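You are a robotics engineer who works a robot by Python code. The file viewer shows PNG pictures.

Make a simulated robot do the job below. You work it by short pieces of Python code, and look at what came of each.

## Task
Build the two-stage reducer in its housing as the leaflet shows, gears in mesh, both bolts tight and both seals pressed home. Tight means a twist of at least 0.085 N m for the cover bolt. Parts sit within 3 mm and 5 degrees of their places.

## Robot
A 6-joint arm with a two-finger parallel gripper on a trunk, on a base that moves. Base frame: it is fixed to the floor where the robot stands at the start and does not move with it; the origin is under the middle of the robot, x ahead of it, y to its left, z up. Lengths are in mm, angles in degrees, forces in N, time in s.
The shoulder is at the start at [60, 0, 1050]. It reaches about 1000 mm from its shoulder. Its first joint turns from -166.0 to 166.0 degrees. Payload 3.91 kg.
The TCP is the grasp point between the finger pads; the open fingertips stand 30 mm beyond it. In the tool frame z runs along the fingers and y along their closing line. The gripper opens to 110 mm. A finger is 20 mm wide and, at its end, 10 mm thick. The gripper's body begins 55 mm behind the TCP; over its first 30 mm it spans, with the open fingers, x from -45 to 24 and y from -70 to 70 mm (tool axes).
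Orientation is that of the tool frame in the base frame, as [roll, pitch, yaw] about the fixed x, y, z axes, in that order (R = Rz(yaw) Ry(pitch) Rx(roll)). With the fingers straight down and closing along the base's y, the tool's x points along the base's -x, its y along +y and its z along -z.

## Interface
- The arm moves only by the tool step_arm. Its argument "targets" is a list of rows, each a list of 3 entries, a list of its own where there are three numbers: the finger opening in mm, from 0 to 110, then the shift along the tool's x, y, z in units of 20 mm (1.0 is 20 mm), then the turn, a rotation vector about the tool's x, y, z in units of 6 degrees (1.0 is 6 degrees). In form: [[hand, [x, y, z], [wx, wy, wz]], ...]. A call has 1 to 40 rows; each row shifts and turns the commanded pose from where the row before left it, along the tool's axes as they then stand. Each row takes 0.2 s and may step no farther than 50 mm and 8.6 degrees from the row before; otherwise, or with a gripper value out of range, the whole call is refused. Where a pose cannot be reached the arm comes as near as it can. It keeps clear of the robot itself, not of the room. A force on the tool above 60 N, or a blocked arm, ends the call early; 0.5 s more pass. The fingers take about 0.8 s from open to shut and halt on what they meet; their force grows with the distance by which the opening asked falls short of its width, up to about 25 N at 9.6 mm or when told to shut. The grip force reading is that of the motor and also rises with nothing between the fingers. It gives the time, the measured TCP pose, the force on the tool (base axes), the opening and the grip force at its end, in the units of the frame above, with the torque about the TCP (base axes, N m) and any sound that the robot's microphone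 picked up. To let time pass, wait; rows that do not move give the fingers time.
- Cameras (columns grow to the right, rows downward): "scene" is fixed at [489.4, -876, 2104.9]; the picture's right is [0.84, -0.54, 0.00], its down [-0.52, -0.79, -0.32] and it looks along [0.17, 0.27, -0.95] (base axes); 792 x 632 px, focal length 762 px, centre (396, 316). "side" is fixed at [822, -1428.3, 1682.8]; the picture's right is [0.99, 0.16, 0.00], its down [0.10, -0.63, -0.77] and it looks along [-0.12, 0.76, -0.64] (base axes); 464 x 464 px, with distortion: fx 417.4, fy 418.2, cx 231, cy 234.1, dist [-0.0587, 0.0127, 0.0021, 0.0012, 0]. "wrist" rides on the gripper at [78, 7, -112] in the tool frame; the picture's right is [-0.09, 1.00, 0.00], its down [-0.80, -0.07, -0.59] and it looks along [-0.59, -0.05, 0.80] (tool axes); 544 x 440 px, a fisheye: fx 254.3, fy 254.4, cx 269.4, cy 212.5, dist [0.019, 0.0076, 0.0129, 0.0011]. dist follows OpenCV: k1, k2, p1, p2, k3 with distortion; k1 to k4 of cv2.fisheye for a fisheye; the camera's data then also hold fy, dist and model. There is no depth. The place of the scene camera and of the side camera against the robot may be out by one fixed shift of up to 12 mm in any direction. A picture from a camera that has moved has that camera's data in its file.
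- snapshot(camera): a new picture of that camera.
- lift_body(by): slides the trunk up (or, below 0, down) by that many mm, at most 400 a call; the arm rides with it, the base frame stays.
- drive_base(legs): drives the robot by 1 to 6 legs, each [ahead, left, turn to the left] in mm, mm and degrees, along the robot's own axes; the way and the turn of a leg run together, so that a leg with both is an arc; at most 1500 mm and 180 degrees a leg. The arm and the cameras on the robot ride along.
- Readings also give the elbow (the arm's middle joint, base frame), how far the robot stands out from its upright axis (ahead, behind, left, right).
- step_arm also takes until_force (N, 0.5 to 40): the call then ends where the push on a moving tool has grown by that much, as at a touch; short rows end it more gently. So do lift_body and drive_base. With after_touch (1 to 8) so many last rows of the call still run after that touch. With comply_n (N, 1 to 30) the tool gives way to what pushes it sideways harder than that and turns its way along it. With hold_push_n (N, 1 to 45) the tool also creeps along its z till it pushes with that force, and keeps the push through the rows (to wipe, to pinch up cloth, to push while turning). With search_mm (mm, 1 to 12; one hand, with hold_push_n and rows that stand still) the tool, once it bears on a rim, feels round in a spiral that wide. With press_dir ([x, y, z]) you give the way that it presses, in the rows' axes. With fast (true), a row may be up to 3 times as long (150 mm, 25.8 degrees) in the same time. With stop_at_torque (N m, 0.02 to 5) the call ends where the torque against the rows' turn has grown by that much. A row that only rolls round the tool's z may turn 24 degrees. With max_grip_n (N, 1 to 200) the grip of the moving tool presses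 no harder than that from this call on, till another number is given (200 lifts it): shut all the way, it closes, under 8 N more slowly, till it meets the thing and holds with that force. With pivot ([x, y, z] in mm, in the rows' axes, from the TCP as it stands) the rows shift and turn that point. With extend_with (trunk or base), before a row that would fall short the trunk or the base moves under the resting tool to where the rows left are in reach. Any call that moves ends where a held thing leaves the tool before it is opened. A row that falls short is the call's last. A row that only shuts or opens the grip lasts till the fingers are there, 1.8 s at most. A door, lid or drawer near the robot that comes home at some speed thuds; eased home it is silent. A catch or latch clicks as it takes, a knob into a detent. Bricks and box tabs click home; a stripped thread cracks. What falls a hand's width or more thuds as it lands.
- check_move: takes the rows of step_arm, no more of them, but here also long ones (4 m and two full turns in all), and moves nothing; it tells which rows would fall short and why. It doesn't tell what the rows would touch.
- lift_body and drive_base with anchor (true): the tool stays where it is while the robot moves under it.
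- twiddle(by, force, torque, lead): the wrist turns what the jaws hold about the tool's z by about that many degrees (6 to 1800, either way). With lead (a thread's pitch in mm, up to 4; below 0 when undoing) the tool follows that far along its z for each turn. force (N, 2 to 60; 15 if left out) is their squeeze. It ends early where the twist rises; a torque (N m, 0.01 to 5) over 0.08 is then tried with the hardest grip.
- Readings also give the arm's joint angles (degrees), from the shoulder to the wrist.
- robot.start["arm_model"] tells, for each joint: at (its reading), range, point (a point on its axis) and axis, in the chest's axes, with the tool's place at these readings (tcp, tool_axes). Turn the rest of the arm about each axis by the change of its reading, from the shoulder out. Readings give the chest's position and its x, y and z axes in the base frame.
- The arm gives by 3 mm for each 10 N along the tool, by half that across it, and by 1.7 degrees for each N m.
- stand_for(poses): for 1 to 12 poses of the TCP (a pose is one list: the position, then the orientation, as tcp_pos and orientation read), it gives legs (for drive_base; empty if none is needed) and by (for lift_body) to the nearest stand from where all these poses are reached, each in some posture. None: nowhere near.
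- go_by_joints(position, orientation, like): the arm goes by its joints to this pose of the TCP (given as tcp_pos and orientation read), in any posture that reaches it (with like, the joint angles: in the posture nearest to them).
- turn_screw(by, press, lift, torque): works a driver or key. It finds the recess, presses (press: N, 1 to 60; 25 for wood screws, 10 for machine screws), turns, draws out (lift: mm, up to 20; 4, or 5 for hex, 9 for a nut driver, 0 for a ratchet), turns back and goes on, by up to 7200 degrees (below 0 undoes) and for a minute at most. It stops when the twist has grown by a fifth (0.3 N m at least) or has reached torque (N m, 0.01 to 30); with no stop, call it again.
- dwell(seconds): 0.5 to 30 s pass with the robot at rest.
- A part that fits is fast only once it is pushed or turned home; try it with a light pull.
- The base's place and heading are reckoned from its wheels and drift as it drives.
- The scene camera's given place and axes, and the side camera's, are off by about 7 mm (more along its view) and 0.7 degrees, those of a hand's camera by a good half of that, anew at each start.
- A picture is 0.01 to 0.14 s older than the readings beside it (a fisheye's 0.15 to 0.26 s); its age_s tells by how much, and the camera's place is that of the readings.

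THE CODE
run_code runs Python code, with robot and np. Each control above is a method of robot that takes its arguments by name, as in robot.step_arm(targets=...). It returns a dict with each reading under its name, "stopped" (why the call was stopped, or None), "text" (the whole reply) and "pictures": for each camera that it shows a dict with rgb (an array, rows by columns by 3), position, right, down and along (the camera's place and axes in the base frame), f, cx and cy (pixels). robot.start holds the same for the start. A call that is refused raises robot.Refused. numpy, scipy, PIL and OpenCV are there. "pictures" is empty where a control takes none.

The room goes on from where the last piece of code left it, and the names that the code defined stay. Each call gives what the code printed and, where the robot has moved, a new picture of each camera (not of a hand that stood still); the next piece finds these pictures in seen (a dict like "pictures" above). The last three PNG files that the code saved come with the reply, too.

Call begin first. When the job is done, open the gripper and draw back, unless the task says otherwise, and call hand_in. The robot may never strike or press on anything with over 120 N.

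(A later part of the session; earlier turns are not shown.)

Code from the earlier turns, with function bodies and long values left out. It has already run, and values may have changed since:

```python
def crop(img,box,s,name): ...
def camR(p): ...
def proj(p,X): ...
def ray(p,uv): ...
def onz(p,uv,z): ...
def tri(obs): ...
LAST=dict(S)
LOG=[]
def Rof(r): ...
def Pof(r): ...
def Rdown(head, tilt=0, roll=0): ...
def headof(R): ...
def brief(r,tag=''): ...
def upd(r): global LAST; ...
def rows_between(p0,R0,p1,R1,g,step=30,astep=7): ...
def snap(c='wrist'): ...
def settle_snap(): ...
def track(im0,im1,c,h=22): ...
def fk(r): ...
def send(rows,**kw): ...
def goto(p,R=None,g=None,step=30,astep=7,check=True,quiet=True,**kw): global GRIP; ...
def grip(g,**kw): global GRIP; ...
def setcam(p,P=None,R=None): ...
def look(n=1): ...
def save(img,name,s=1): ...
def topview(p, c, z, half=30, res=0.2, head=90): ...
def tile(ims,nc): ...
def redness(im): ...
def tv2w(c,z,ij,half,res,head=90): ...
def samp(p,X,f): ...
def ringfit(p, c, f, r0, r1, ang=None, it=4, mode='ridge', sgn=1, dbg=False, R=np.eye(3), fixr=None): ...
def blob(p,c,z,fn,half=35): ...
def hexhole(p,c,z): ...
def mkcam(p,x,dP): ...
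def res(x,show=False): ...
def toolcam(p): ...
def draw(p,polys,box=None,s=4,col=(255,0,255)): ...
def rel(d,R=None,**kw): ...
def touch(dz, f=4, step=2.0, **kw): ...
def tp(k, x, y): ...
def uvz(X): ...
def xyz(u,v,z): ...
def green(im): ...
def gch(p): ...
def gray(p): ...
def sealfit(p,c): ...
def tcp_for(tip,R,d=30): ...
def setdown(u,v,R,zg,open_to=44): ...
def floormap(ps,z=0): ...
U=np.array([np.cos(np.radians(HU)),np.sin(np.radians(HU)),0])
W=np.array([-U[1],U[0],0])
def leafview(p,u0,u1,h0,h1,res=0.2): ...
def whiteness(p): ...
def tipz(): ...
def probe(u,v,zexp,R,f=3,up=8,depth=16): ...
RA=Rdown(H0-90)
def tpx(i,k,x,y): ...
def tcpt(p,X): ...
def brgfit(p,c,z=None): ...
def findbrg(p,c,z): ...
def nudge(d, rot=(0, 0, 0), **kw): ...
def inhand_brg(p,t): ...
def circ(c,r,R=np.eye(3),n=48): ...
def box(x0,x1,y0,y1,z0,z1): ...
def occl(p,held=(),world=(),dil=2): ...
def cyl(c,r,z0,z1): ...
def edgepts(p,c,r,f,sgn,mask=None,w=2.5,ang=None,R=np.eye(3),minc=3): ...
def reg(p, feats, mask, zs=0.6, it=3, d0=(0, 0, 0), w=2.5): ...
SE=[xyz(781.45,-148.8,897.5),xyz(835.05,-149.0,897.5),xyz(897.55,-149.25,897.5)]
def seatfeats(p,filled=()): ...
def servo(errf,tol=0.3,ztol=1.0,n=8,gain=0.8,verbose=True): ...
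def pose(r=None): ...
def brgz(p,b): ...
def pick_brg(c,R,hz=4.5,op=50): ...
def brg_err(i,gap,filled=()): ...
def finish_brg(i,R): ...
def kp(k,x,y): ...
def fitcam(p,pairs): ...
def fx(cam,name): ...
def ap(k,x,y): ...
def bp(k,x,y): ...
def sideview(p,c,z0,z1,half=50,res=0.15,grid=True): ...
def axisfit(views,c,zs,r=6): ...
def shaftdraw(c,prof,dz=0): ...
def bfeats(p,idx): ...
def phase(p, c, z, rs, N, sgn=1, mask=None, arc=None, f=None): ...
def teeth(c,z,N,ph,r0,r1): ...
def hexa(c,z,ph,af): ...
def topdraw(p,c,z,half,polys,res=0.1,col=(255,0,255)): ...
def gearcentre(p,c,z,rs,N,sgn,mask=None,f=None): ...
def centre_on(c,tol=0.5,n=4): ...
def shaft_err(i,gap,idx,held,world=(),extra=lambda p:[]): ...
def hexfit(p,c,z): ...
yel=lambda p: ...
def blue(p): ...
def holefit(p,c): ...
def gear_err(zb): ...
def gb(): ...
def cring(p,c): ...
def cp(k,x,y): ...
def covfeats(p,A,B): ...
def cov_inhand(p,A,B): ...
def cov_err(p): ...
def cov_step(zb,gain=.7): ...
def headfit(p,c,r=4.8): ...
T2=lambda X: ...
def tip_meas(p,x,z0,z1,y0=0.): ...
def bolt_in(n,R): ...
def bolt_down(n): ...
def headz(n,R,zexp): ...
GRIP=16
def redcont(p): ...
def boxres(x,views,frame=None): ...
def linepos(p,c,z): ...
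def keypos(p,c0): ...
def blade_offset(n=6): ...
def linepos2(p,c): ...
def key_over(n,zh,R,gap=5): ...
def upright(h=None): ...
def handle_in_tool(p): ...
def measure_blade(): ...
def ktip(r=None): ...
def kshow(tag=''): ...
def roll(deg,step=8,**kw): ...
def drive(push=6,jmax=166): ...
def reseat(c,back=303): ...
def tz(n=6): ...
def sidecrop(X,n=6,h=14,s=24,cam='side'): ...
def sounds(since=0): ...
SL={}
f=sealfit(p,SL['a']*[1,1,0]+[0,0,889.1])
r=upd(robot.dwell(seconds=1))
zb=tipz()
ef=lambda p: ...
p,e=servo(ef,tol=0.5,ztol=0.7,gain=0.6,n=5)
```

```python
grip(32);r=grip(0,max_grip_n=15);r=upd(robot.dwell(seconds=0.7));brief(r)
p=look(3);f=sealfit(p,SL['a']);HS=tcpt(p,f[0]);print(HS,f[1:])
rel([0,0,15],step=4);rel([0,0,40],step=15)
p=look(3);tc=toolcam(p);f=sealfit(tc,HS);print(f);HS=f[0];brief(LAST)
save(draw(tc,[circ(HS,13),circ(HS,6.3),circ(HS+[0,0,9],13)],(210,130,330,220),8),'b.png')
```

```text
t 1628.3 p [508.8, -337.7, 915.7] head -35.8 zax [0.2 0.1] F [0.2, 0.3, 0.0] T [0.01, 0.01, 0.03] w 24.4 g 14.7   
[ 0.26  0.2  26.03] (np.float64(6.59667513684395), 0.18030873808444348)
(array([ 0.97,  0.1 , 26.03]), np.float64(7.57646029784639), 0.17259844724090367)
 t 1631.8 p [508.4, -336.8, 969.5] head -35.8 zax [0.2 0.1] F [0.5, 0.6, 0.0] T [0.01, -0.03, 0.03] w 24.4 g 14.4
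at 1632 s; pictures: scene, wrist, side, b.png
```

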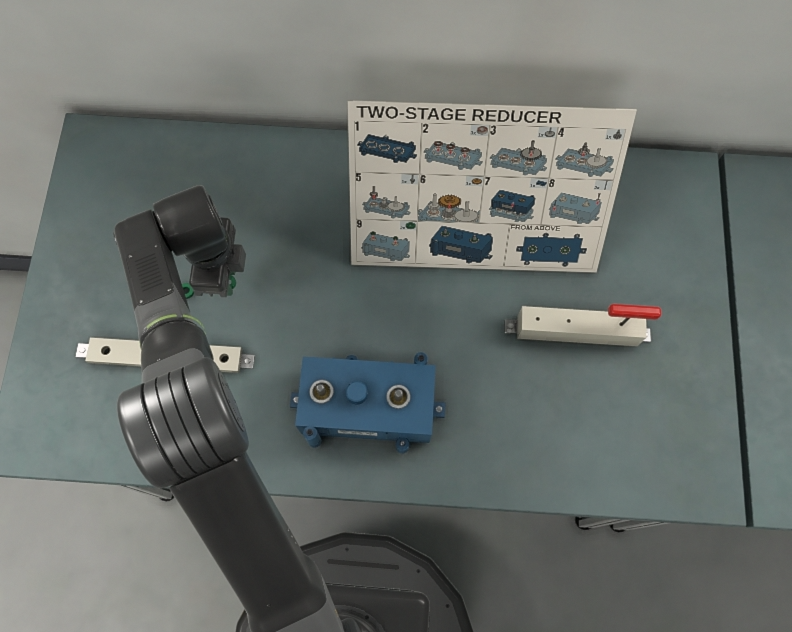

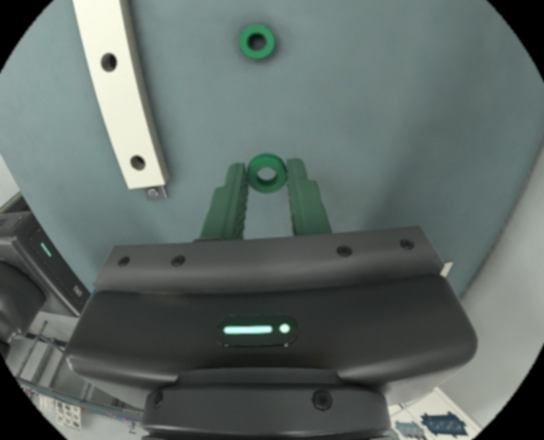

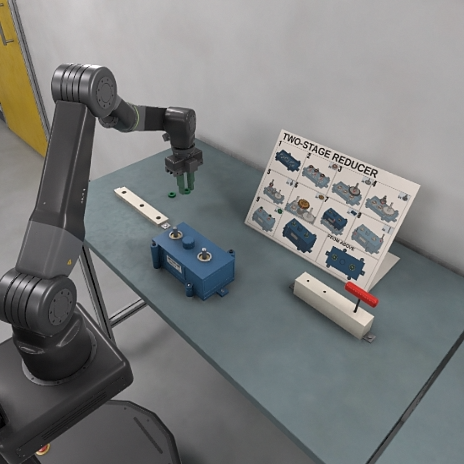

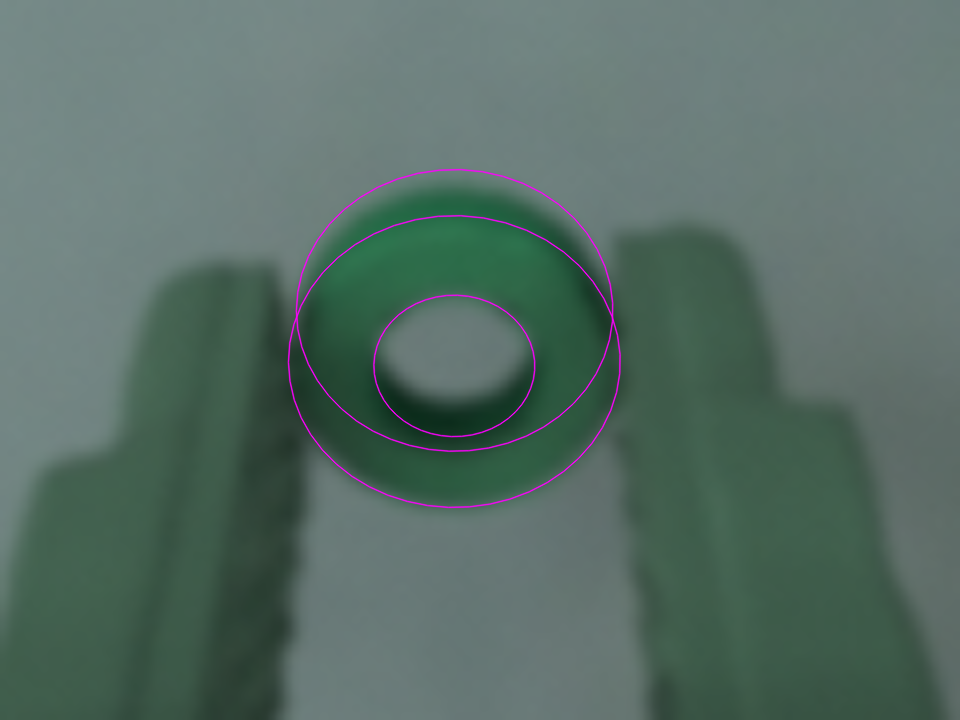

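```python
HS=np.array([0.6,0.15,26.0])
P,_=pose();goto(P*[1,1,0]+[0,0,1075],RA);
goto(SE[2]*[1,1,0]+30*U+[0,0,1075],RA);goto(SE[2]*[1,1,0]+30*U+[0,0,1040],RA,step=10)
p=look(3);RG=[SE[0]*[1,1,0]+[0,0,963.7],SE[2]*[1,1,0]+[0,0,963.7]]
heldS=[np.vstack([circ(HS,13.5),circ(HS+[0,0,9],13.5)])]
mk=occl(p,heldS,[cyl(SE[0],6.5,960,988),cyl(SE[2],6.5,960,988),cyl(SE[1],16.5,958,977)])
print(reg(p,covfeats(p,*RG),mk))
for i in (0,1):
    d=reg(p,covfeats(p,*RG)[i:i+1],mk,zs=0.1);print(i,uvz(d[0]),d[1:])
save(tile([topdraw(p,RG[i],963.7,28,[circ(RG[i],17.75),circ(RG[i],13.2),circ(RG[i]*[1,1,0]+[0,0,987],4.5),circ(RG[i]*[1,1,0]+[0,0,985.5],6)]) for i in (0,1)],2),'b.png',1.4)
```

```text
(array([-0.02,  0.35,  1.04]), 72, 0.1145550345591495)
0 [0. 0. 0.] (0, 0.0)
1 [0.06 0.23 0.03] (72, 0.12732034722919572)
at 1638 s; pictures: scene, wrist, side, b.png
```

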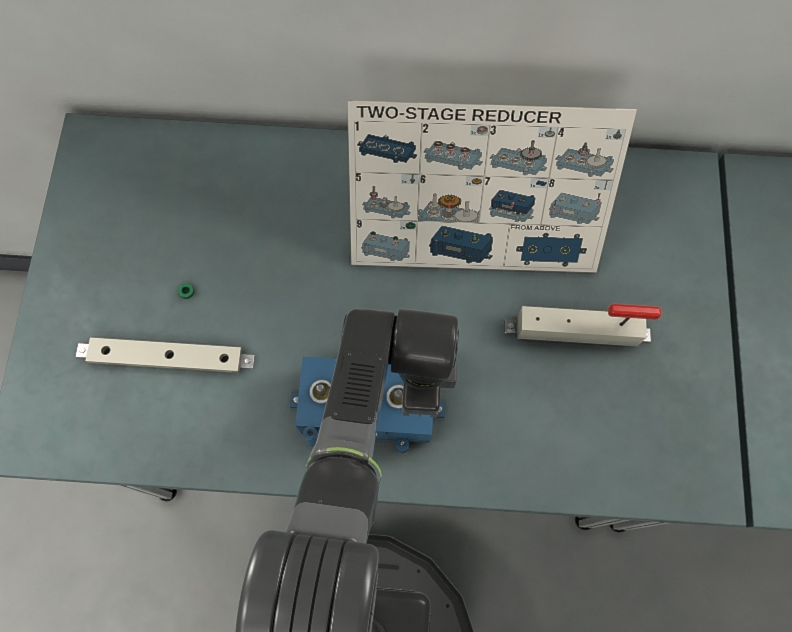

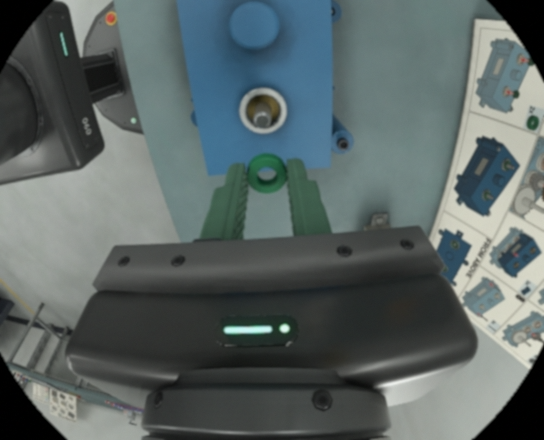

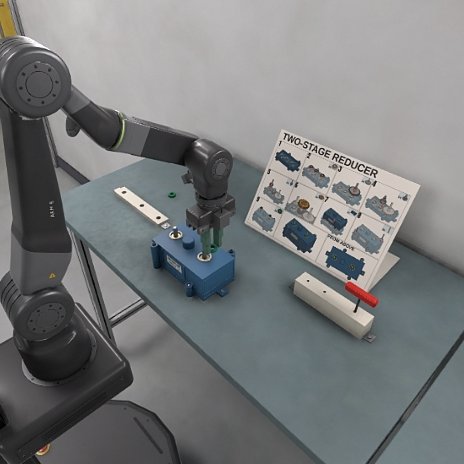

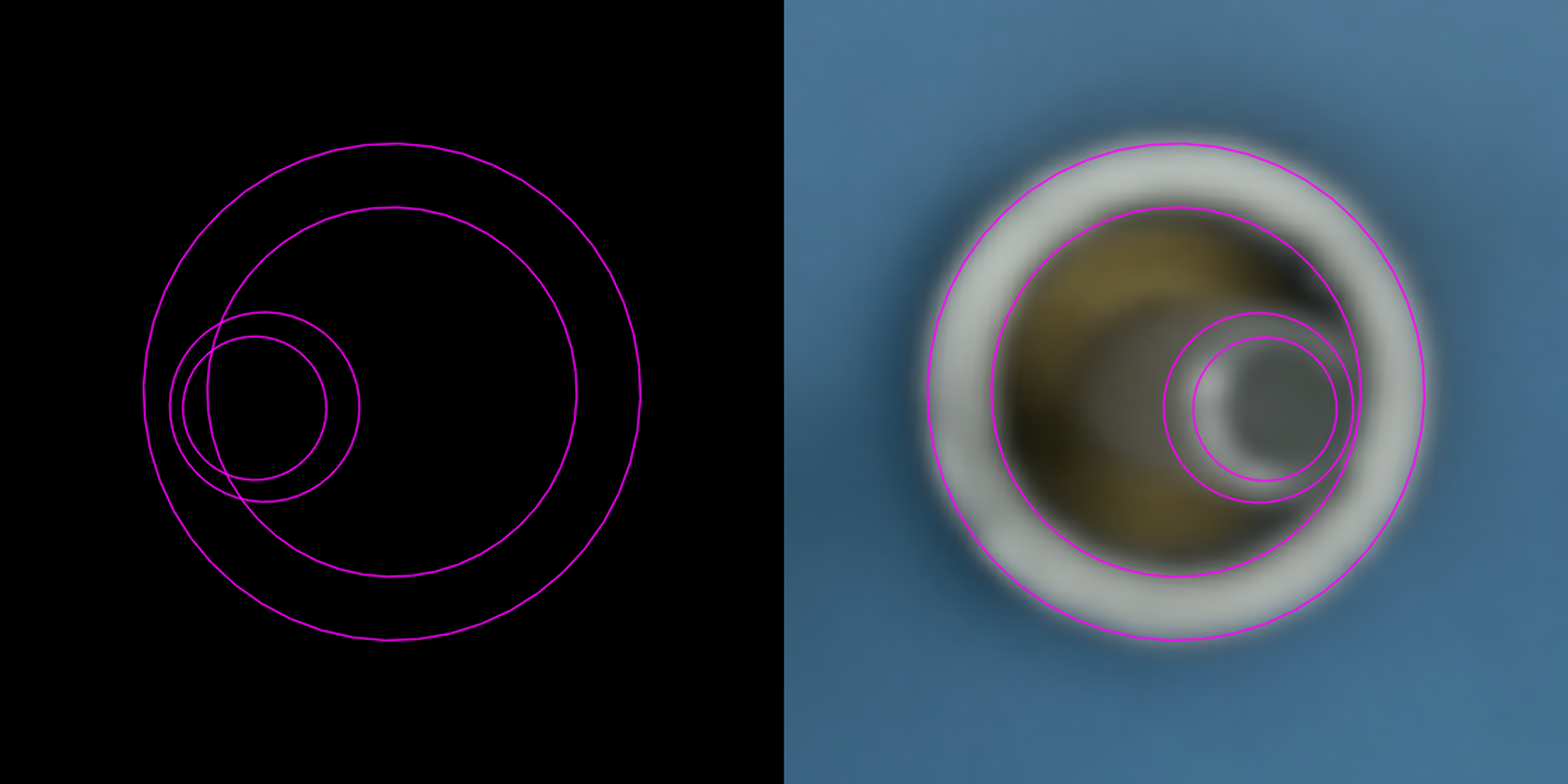

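```python
pA=p
goto(SE[2]*[1,1,0]+76*U+7*W+[0,0,1035],RA,step=10)
pB=look(3)
mk=occl(pB,heldS);d=reg(pB,covfeats(pB,*RG)[1:],mk,zs=0.1);print(uvz(d[0]),d[1:])
save(tile([topdraw(q,RG[1],991,20,[circ(RG[1],17.75),circ(RG[1]*[1,1,0]+[0,0,991],4.),circ(RG[1]*[1,1,0]+[0,0,987],6)]) for q in (pA,pB)],2),'b.png',2)
```

```text
[0.79 0.08 0.03] (72, 0.1134187200147796)
at 1640 s; pictures: scene, wrist, side, b.png
```

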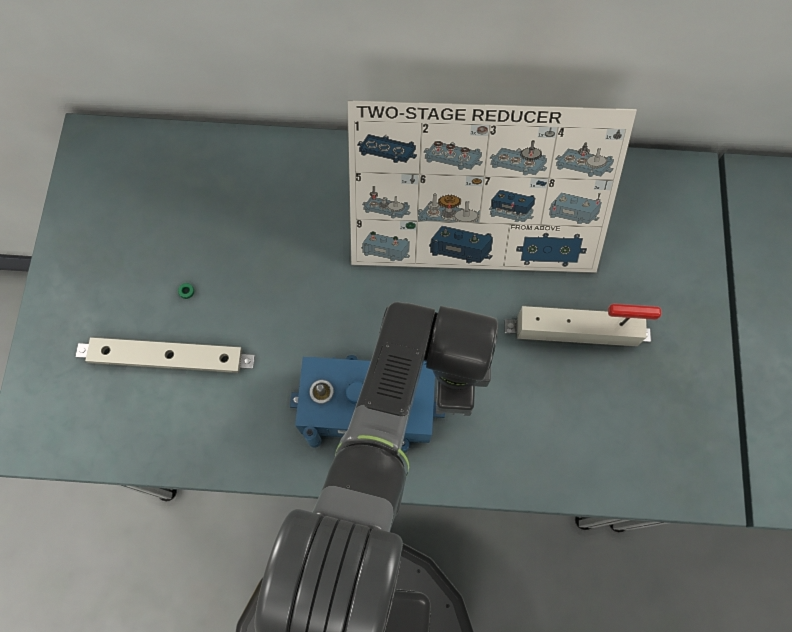

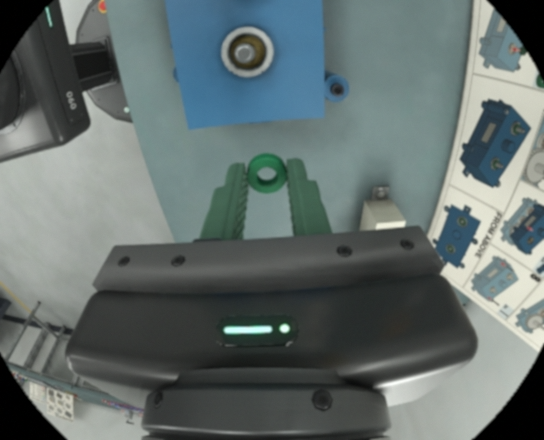

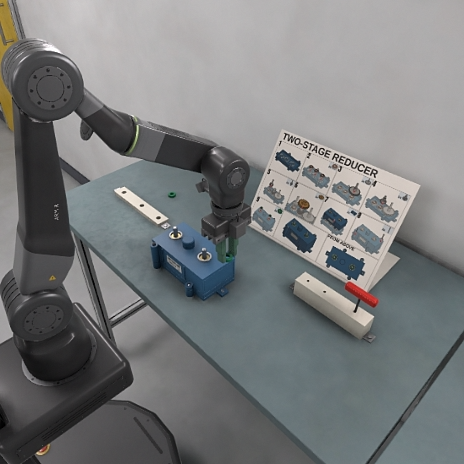

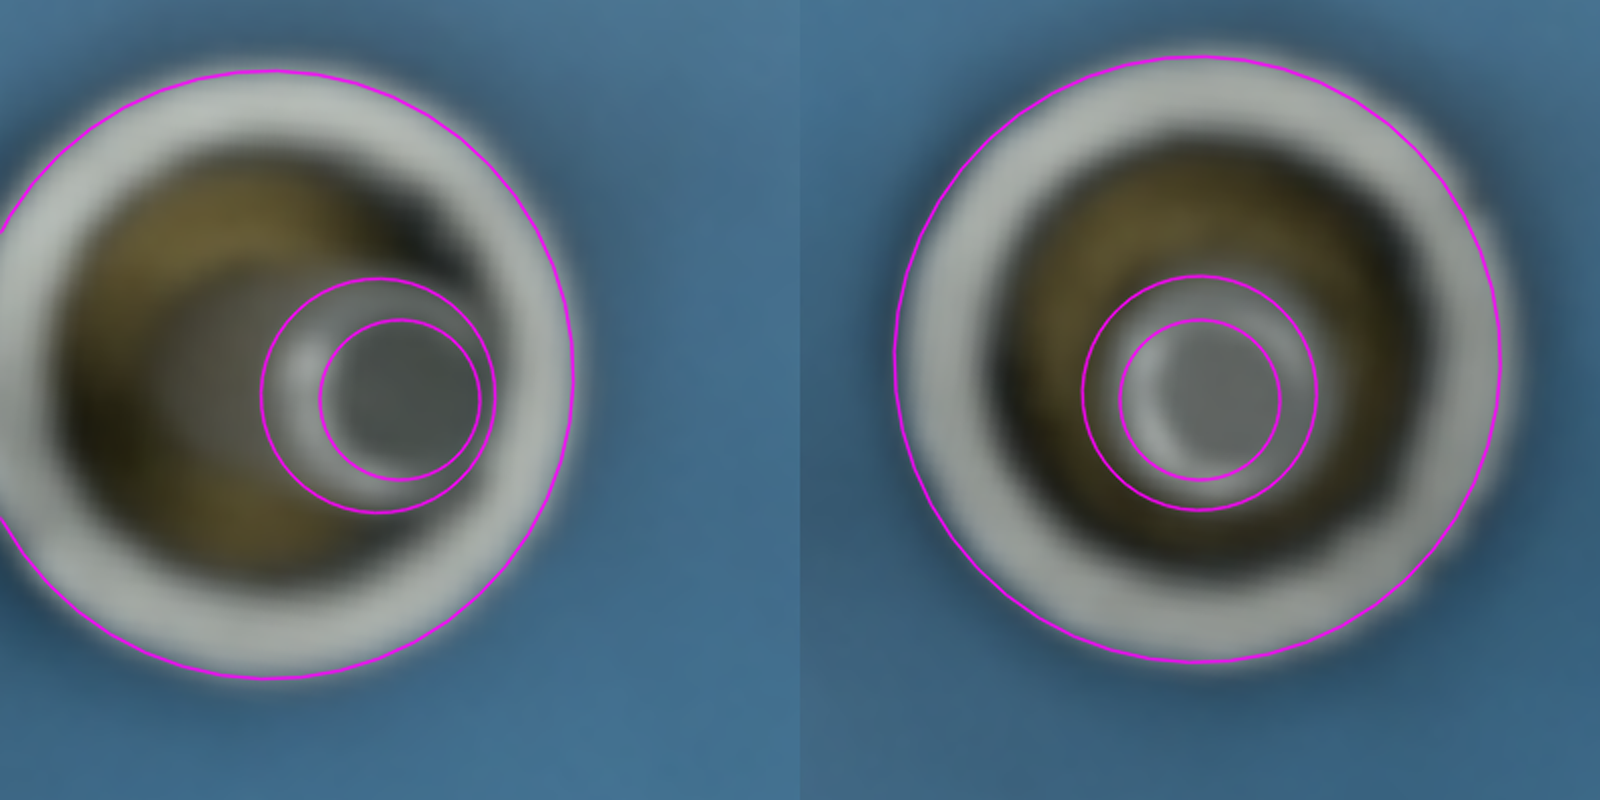

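```python
def sealc(r=None): P,R=pose(r);return P+R@(HS+[0,0,9])
def sshow(tag=''):
    r=LAST;P,R=pose();print(tag,'t',r['time'],'sealbottom',uvz(sealc()),'tip %.1f'%tipz(),'lean',np.round(np.degrees(uvz(R[:,2])[:2]),2),'F',uvz(np.array(r.get('mean force',r['ft_force']))),'T',uvz(np.array(r['torque'])),'w',r['grip_width'],r['stopped'] or '')
def seal_over(i):
    c=RG[i]*[1,1,0]+0.3*U+0.15*W
    goto(c+[0,0,1000]-RA@(HS+[0,0,9]),RA,step=10)
    ef=lambda p:c+[0,0,994]-(p['P']+p['R']@(HS+[0,0,9]))
    return servo(ef,tol=0.6,gain=0.7,n=5)
goto(SE[2]*[1,1,0]+30*U+[0,0,1040],RA,step=10)
p,e=seal_over(1);sshow()
r=touch(14,f=3,step=1.);sshow('down')
p=look(2);save(p['rgb'][110:240,190:350],'b.png',5)
```

```text
err [ 0.52 -0.85 -6.61]
  err [ 0.18  0.06 -1.62]
  err [-0.29 -0.35 -0.89]
 t 1645.3 sealbottom [ 898.14 -148.75  994.89] tip 999.9 lean [-0.27  0.07] F [-0.23  0.29 -0.24] T [-0.01 -0.01 -0.01] w 24.4 
down t 1648.4 sealbottom [ 898.26 -147.98  980.66] tip 985.7 lean [-0.26  0.08] F [-0.02 -1.5   0.5 ] T [-0.06 -0.02  0.03] w 24.4
at 1649 s; pictures: scene, wrist, side, b.png
```

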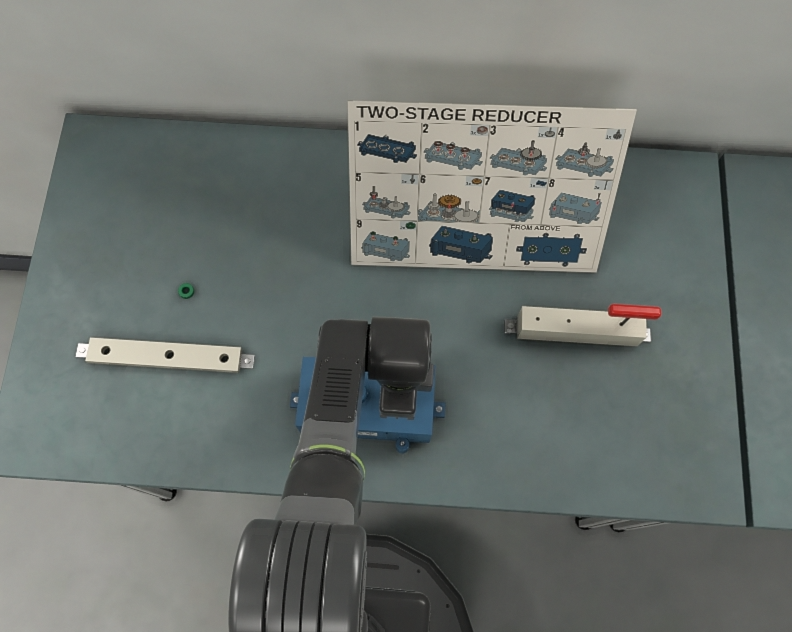

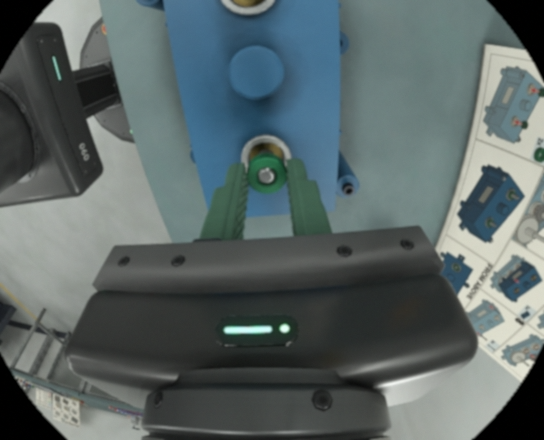

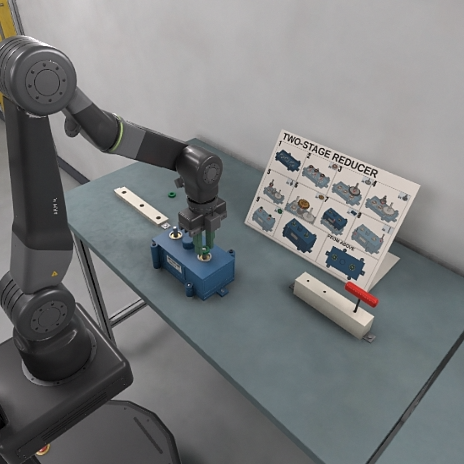

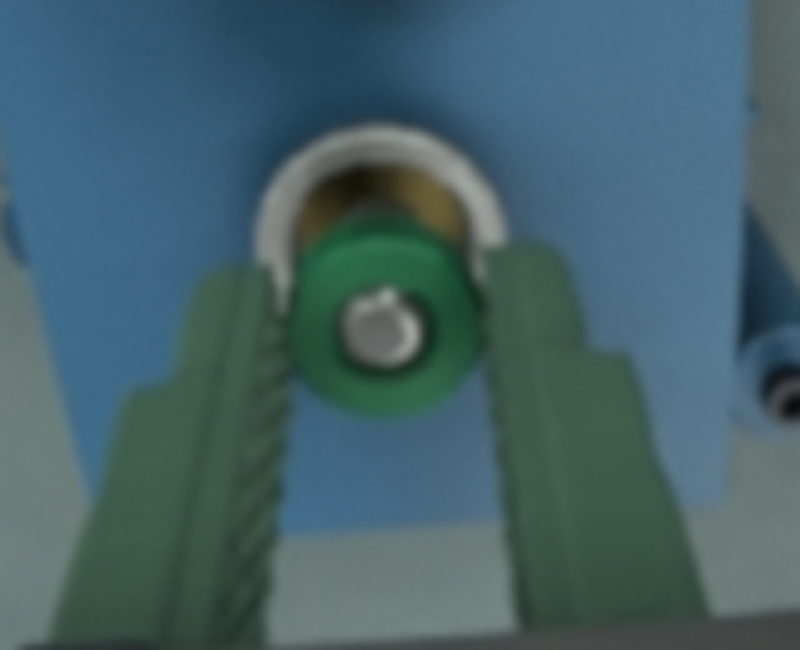

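```python
nudge(-0.8*W);upd(robot.dwell(seconds=0.6));sshow()
r=touch(24,f=4,step=1.);sshow('down');upd(robot.dwell(seconds=1));sshow()
p=look(2);save(p['rgb'][110:240,190:350],'b.png',5);print(sounds(1630))
```

```text
t 1650.0 sealbottom [ 898.22 -148.57  979.67] tip 984.7 lean [-0.26  0.07] F [-0.16 -0.05  0.23] T [-0.02  0.01  0.  ] w 24.4 
down t 1655.2 sealbottom [ 897.37 -149.44  959.16] tip 964.2 lean [-0.25  0.07] F [-0.48  0.15  1.6 ] T [-0.01 -0.01  0.  ] w 24.4 stopped in row 23: the force on the tool changed by as much as was asked; the commanded pose now lies on the row's line, as far along as the tool got
 t 1656.2 sealbottom [ 897.37 -149.44  959.14] tip 964.1 lean [-0.25  0.07] F [-0.56  1.1   1.76] T [-0.01 -0.03  0.  ] w 24.4 
[]
at 1657 s; pictures: scene, wrist, side, b.png
```

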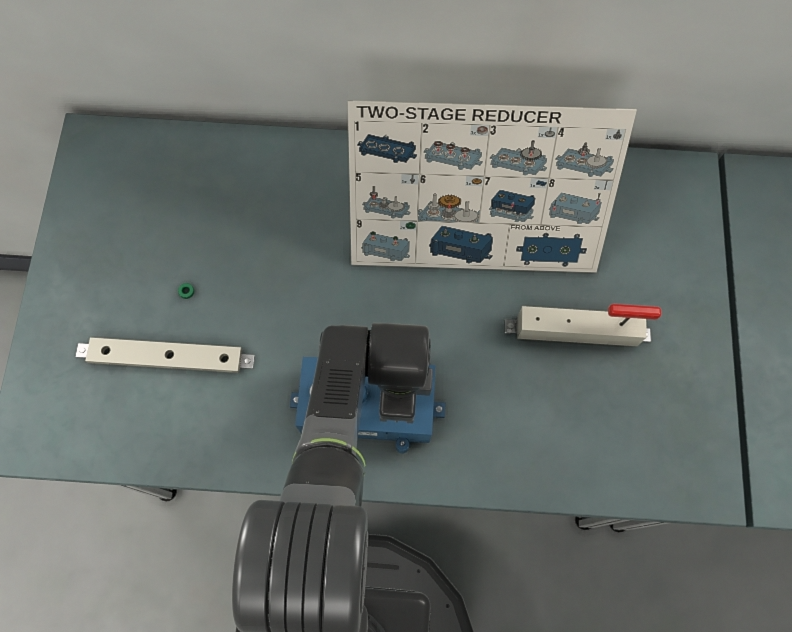

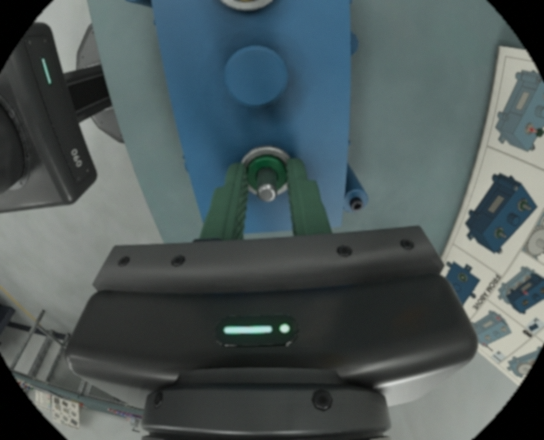

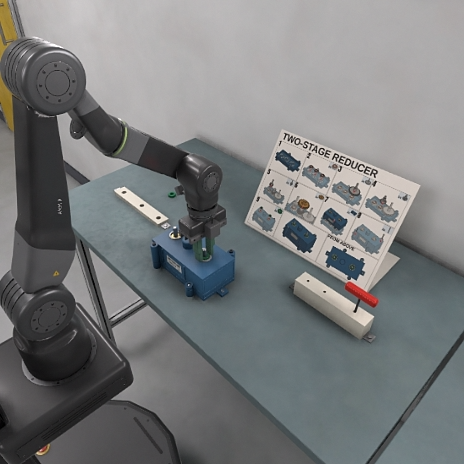

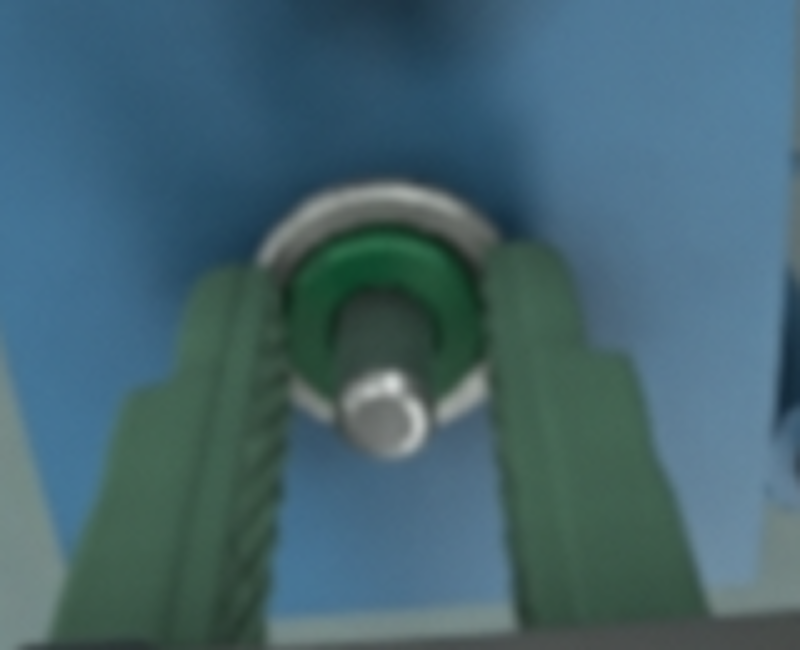

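```python
nudge([0,0,0.7]);grip(34);upd(robot.dwell(seconds=0.5));sshow('open')
rel([0,0,11],RA,step=4)
p=look(3);save(p['rgb'][110:240,190:350],'b.png',5)
c=RG[1]*[1,1,0]
ef=lambda p:c+[0,0,973]-(p['P']+30*p['R'][:,2])
p,e=servo(ef,tol=0.6,ztol=1.5,gain=0.7,n=5)
grip(15.5);upd(robot.dwell(seconds=0.7));sshow('shut')
r=touch(10,f=2,step=0.5);sshow('touch')
nudge([0,0,-1]);upd(robot.dwell(seconds=1));sshow()
p=look(2);save(p['rgb'][110:240,190:350],'c.png',5)
```

```text
open t 1658.5 sealbottom [ 898.11 -149.04  960.7 ] tip 965.7 lean [-0.25  0.07] F [ 0.05 -0.07  0.11] T [ 0.    0.01 -0.03] w 33.7 
  err [-0.86  0.29 -3.47]
  err [-1.29  1.   -1.79]
  err [ 0.67 -0.46 -0.94]
  err [0.08 0.16 0.07]
shut t 1664.9 sealbottom [ 896.48 -148.09  968.12] tip 973.1 lean [ 0.15 -0.03] F [-0.33 -0.   -0.14] T [-0.01  0.02  0.  ] w 15.2 
touch t 1667.4 sealbottom [ 897.76 -147.77  963.17] tip 968.2 lean [ 0.15 -0.03] F [0.08 1.42 2.6 ] T [0.   0.   0.01] w 15.3 stopped in row 10: the force on the tool changed by as much as was asked; the commanded pose now lies on the row's line, as far along as the tool got
 t 1668.8 sealbottom [ 897.27 -148.33  963.34] tip 968.3 lean [ 0.29 -0.02] F [1.69 0.89 4.06] T [-0.01 -0.04 -0.01] w 15.3
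at 1669 s; pictures: scene, wrist, side, b.png, c.png
```

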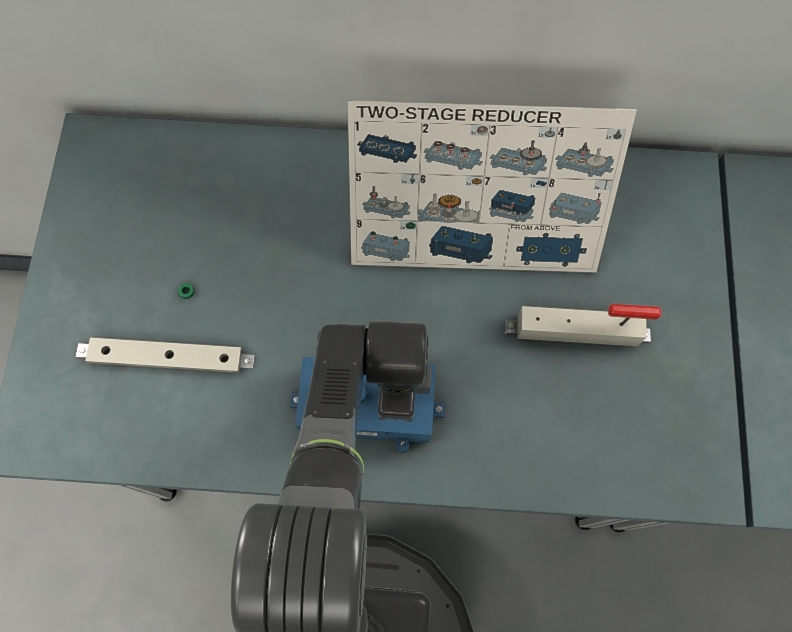

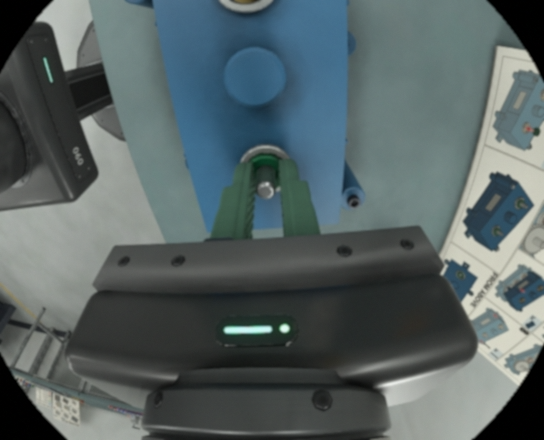

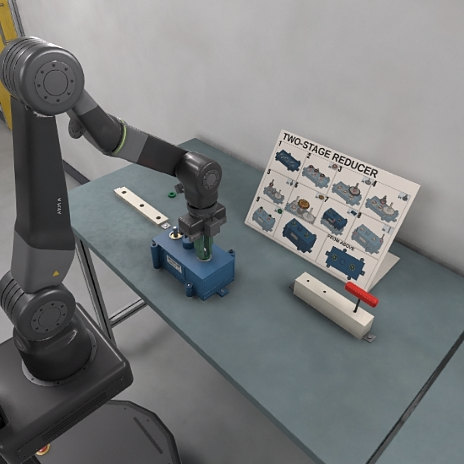

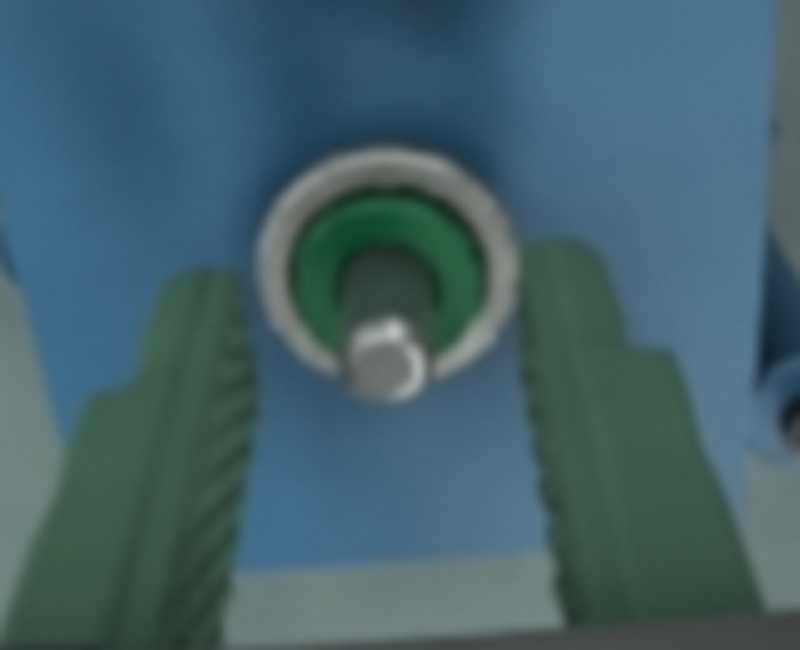

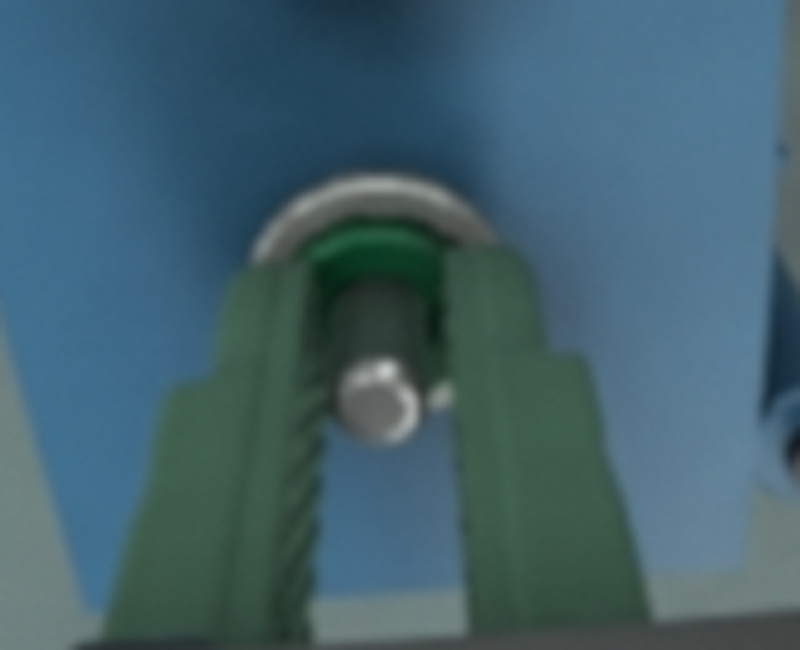

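```python
for k in range(12):
    nudge([0,0,-1.2]);r=upd(robot.dwell(seconds=0.6));sshow()
    if r['mean force'][2]>30: break
print(sounds(1630))
p=look(2);save(p['rgb'][110:240,190:350],'c.png',5)
```

```text
t 1670.3 sealbottom [ 896.68 -148.74  963.01] tip 968.0 lean [ 0.29 -0.01] F [2.48 1.18 6.66] T [ 0.01 -0.04 -0.02] w 15.3 
 t 1671.2 sealbottom [ 896.63 -148.12  963.41] tip 968.4 lean [0.29 0.1 ] F [2.58 0.59 8.96] T [ 0.01 -0.03 -0.04] w 15.3 
 t 1672.1 sealbottom [ 897.21 -148.55  962.87] tip 967.9 lean [0.23 0.  ] F [-0.27  0.49 11.83] T [-0.04  0.04  0.05] w 15.3 
 t 1673.0 sealbottom [ 896.96 -148.74  962.81] tip 967.8 lean [0.15 0.01] F [ 0.    0.84 14.1 ] T [-0.07  0.03  0.02] w 15.3 
 t 1674.0 sealbottom [ 897.23 -148.11  963.25] tip 968.3 lean [0.23 0.04] F [-0.15 -1.54 19.66] T [-0.14  0.    0.02] w 15.2 
 t 1675.0 sealbottom [ 897.2  -148.17  963.37] tip 968.4 lean [0.23 0.12] F [-0.61  0.6  19.31] T [-0.1   0.02 -0.01] w 15.2 
 t 1676.1 sealbottom [ 897.17 -148.53  962.92] tip 967.9 lean [0.24 0.04] F [-0.63  0.27 24.53] T [-0.1  -0.01  0.01] w 15.2 
 t 1677.2 sealbottom [ 897.15 -148.64  962.96] tip 968.0 lean [0.24 0.05] F [-0.6   0.42 26.74] T [-0.11  0.06 -0.01] w 15.2 
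 t 1678.2 sealbottom [ 897.13 -148.39  963.04] tip 968.0 lean [0.24 0.16] F [-0.2   0.   29.08] T [-0.16  0.02  0.03] w 15.6 
 t 1679.3 sealbottom [ 897.11 -148.5   963.07] tip 968.1 lean [0.24 0.16] F [-0.68 -0.24 31.97] T [-0.22  0.03  0.  ] w 15.6 
[(1667.4, 'heard: snap')]
at 1680 s; pictures: scene, wrist, side, c.png
```

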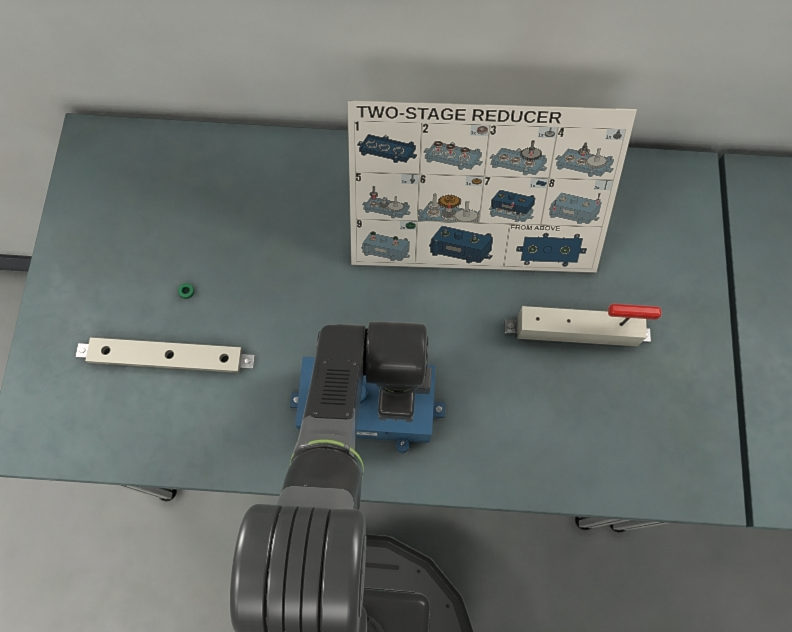

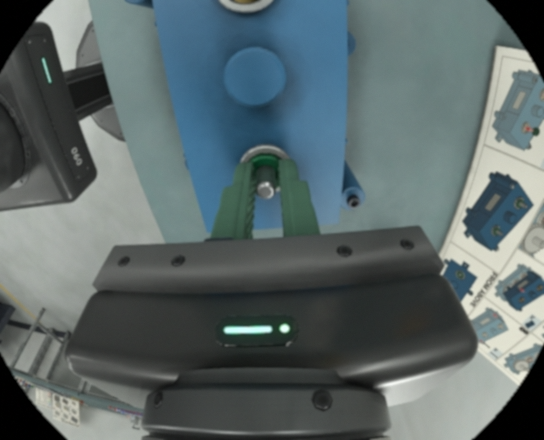

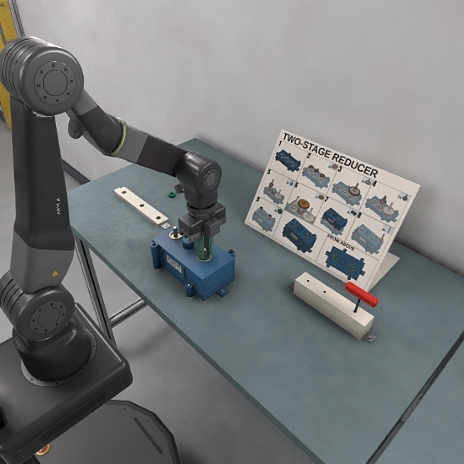

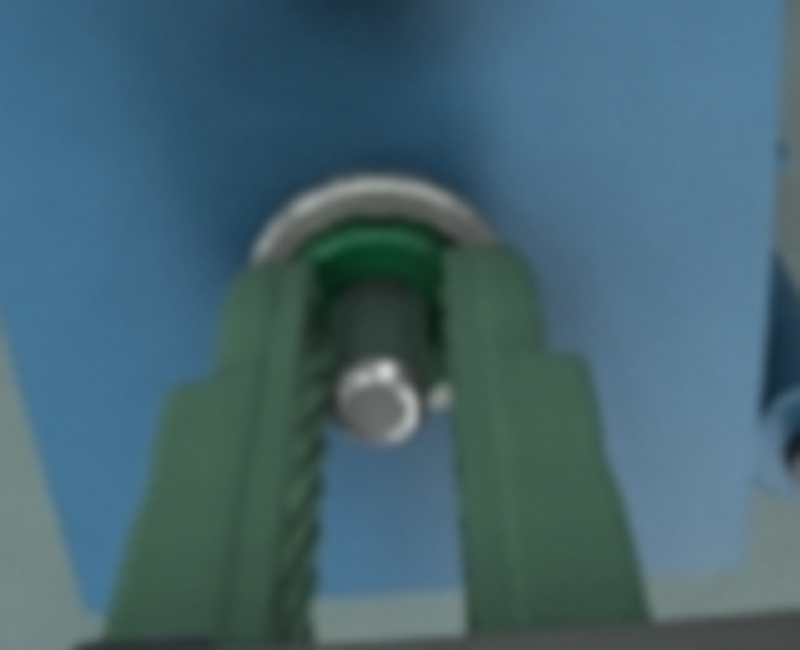

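```python
send([[GRIP,[0,0,-2/20],[0,0,0]]]*9);upd(robot.dwell(seconds=0.6));sshow()
print(sounds(0),len(LOG),LOG[0].get('time'),sum('text' in r for r in LOG))
r=[r for r in LOG if r.get('time')==1667.4][0];print(r['text'])
```

```text
t 1682.6 sealbottom [ 897.23 -148.88  969.41] tip 974.4 lean [ 0.15 -0.13] F [0.07 0.17 0.18] T [ 0.01 -0.   -0.02] w 15.5 
[(1667.4, 'heard: snap')] 1296 2.8 1296
time: 1667.4
tcp_pos: [640.3, -647.5, 998.0]
orientation: [-180.0, 0.2, 143.7]
ft_force: [0.9, 1.1, 2.6]
torque: [0.0, 0.0, 0.01]
grip_width: 15.3
grasp_force: 0.1
joint angles: [-1.5, 24.5, 0.0, 102.9, -0.2, 52.6, 90.8]
elbow: [435.1, -818.9, 1460.2]
joints allow a turn about the tool's z of: [80.0, -260.0]
trunk travel left (down, up): [-465.0, 75.0]
robot x, y, heading: [322.2, -973.6, 52.9]
stands out: [507.0, 280.0, 280.0, 280.0]
chest position: [324.3, -971.9, 1049.7]
chest axes: [[0.6033, 0.7975, -0.0007], [-0.7975, 0.6033, 0.0], [0.0004, 0.0006, 1.0]]
heard: snap
stopped in row 10: the force on the tool changed by as much as was asked; the commanded pose now lies on the row's line, as far along as the tool got
at 1683 s; pictures: scene, wrist, side
```

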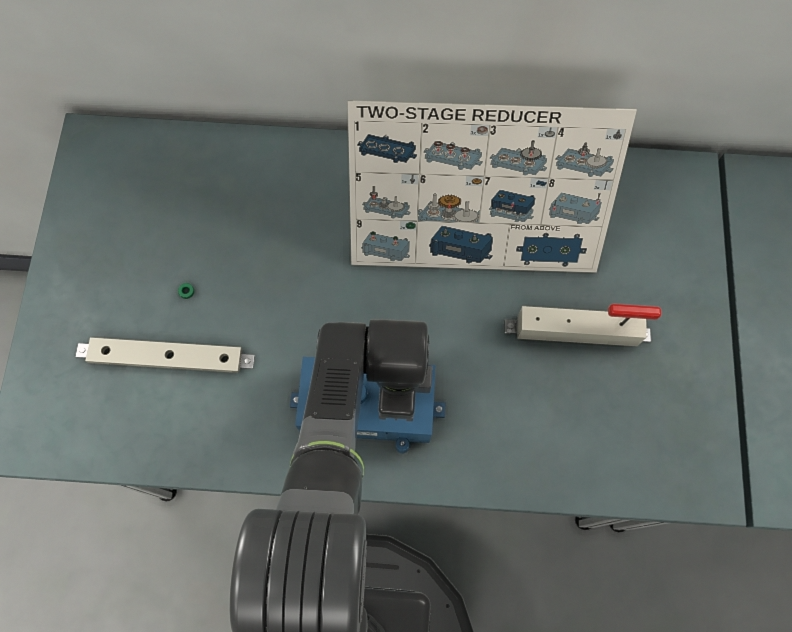

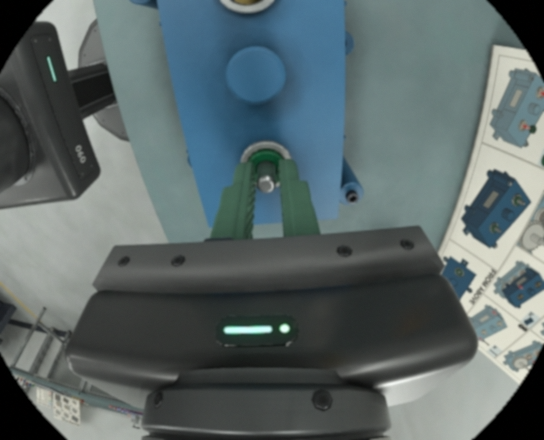

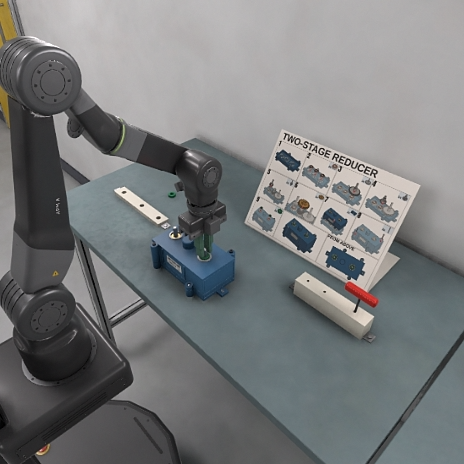

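```python
def pulltest(i):
    c=RG[i]*[1,1,0]
    grip(34)
    ef=lambda p:c+[0,0,971]-(p['P']+30*p['R'][:,2])
    servo(ef,tol=0.5,ztol=1.5,gain=0.7,n=5)
    r=touch(10,f=2,step=0.5);sshow('ring')
    nudge([0,0,0.8]);upd(robot.dwell(seconds=0.6));sshow('over ring')
    grip(0,max_grip_n=8);upd(robot.dwell(seconds=1.5));sshow('held')
    for k in range(4):
        nudge([0,0,0.6]);r=upd(robot.dwell(seconds=0.8));sshow('pull')
        if r['mean force'][2]<-2.5: break
    p=look(2)
    nudge([0,0,-0.6*(k+1)]);grip(34);upd(robot.dwell(seconds=0.6));sshow('free')
    return p
t_=LAST['time'];p=pulltest(1);print(sounds(t_));save(p['rgb'][110:240,190:350],'c.png',5)
```

```text
err [-0.28 -1.05 -2.97]
  err [ 0.36  0.25 -0.65]
ring t 1689.1 sealbottom [ 897.05 -149.87  959.18] tip 964.2 lean [ 0.15 -0.03] F [-1.5   0.02  2.  ] T [0.09 0.01 0.  ] w 34.7 stopped in row 18: the force on the tool changed by as much as was asked; the commanded pose now lies on the row's line, as far along as the tool got
over ring t 1690.0 sealbottom [ 896.58 -149.35  959.63] tip 964.6 lean [ 0.15 -0.23] F [-0.16 -0.09  0.16] T [-0.01 -0.03  0.  ] w 34.1 
held t 1692.9 sealbottom [ 897.36 -149.21  959.35] tip 964.4 lean [ 0.29 -0.13] F [2.24 1.15 1.48] T [ 0.08 -0.08  0.06] w 24.9 
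pull t 1694.0 sealbottom [ 897.42 -149.26  959.83] tip 964.8 lean [ 0.29 -0.14] F [ 2.58  1.73 -1.4 ] T [ 0.07 -0.08  0.02] w 25.2 
pull t 1695.1 sealbottom [ 897.45 -148.77  960.17] tip 965.2 lean [ 0.28 -0.15] F [ 2.52  1.51 -3.56] T [ 0.01 -0.07  0.04] w 25.2 
free t 1697.3 sealbottom [ 896.18 -148.72  959.28] tip 964.3 lean [ 0.23 -0.33] F [-0.46 -0.26  0.16] T [0.02 0.   0.05] w 34.3 
[]
at 1697 s; pictures: scene, wrist, side, c.png
```

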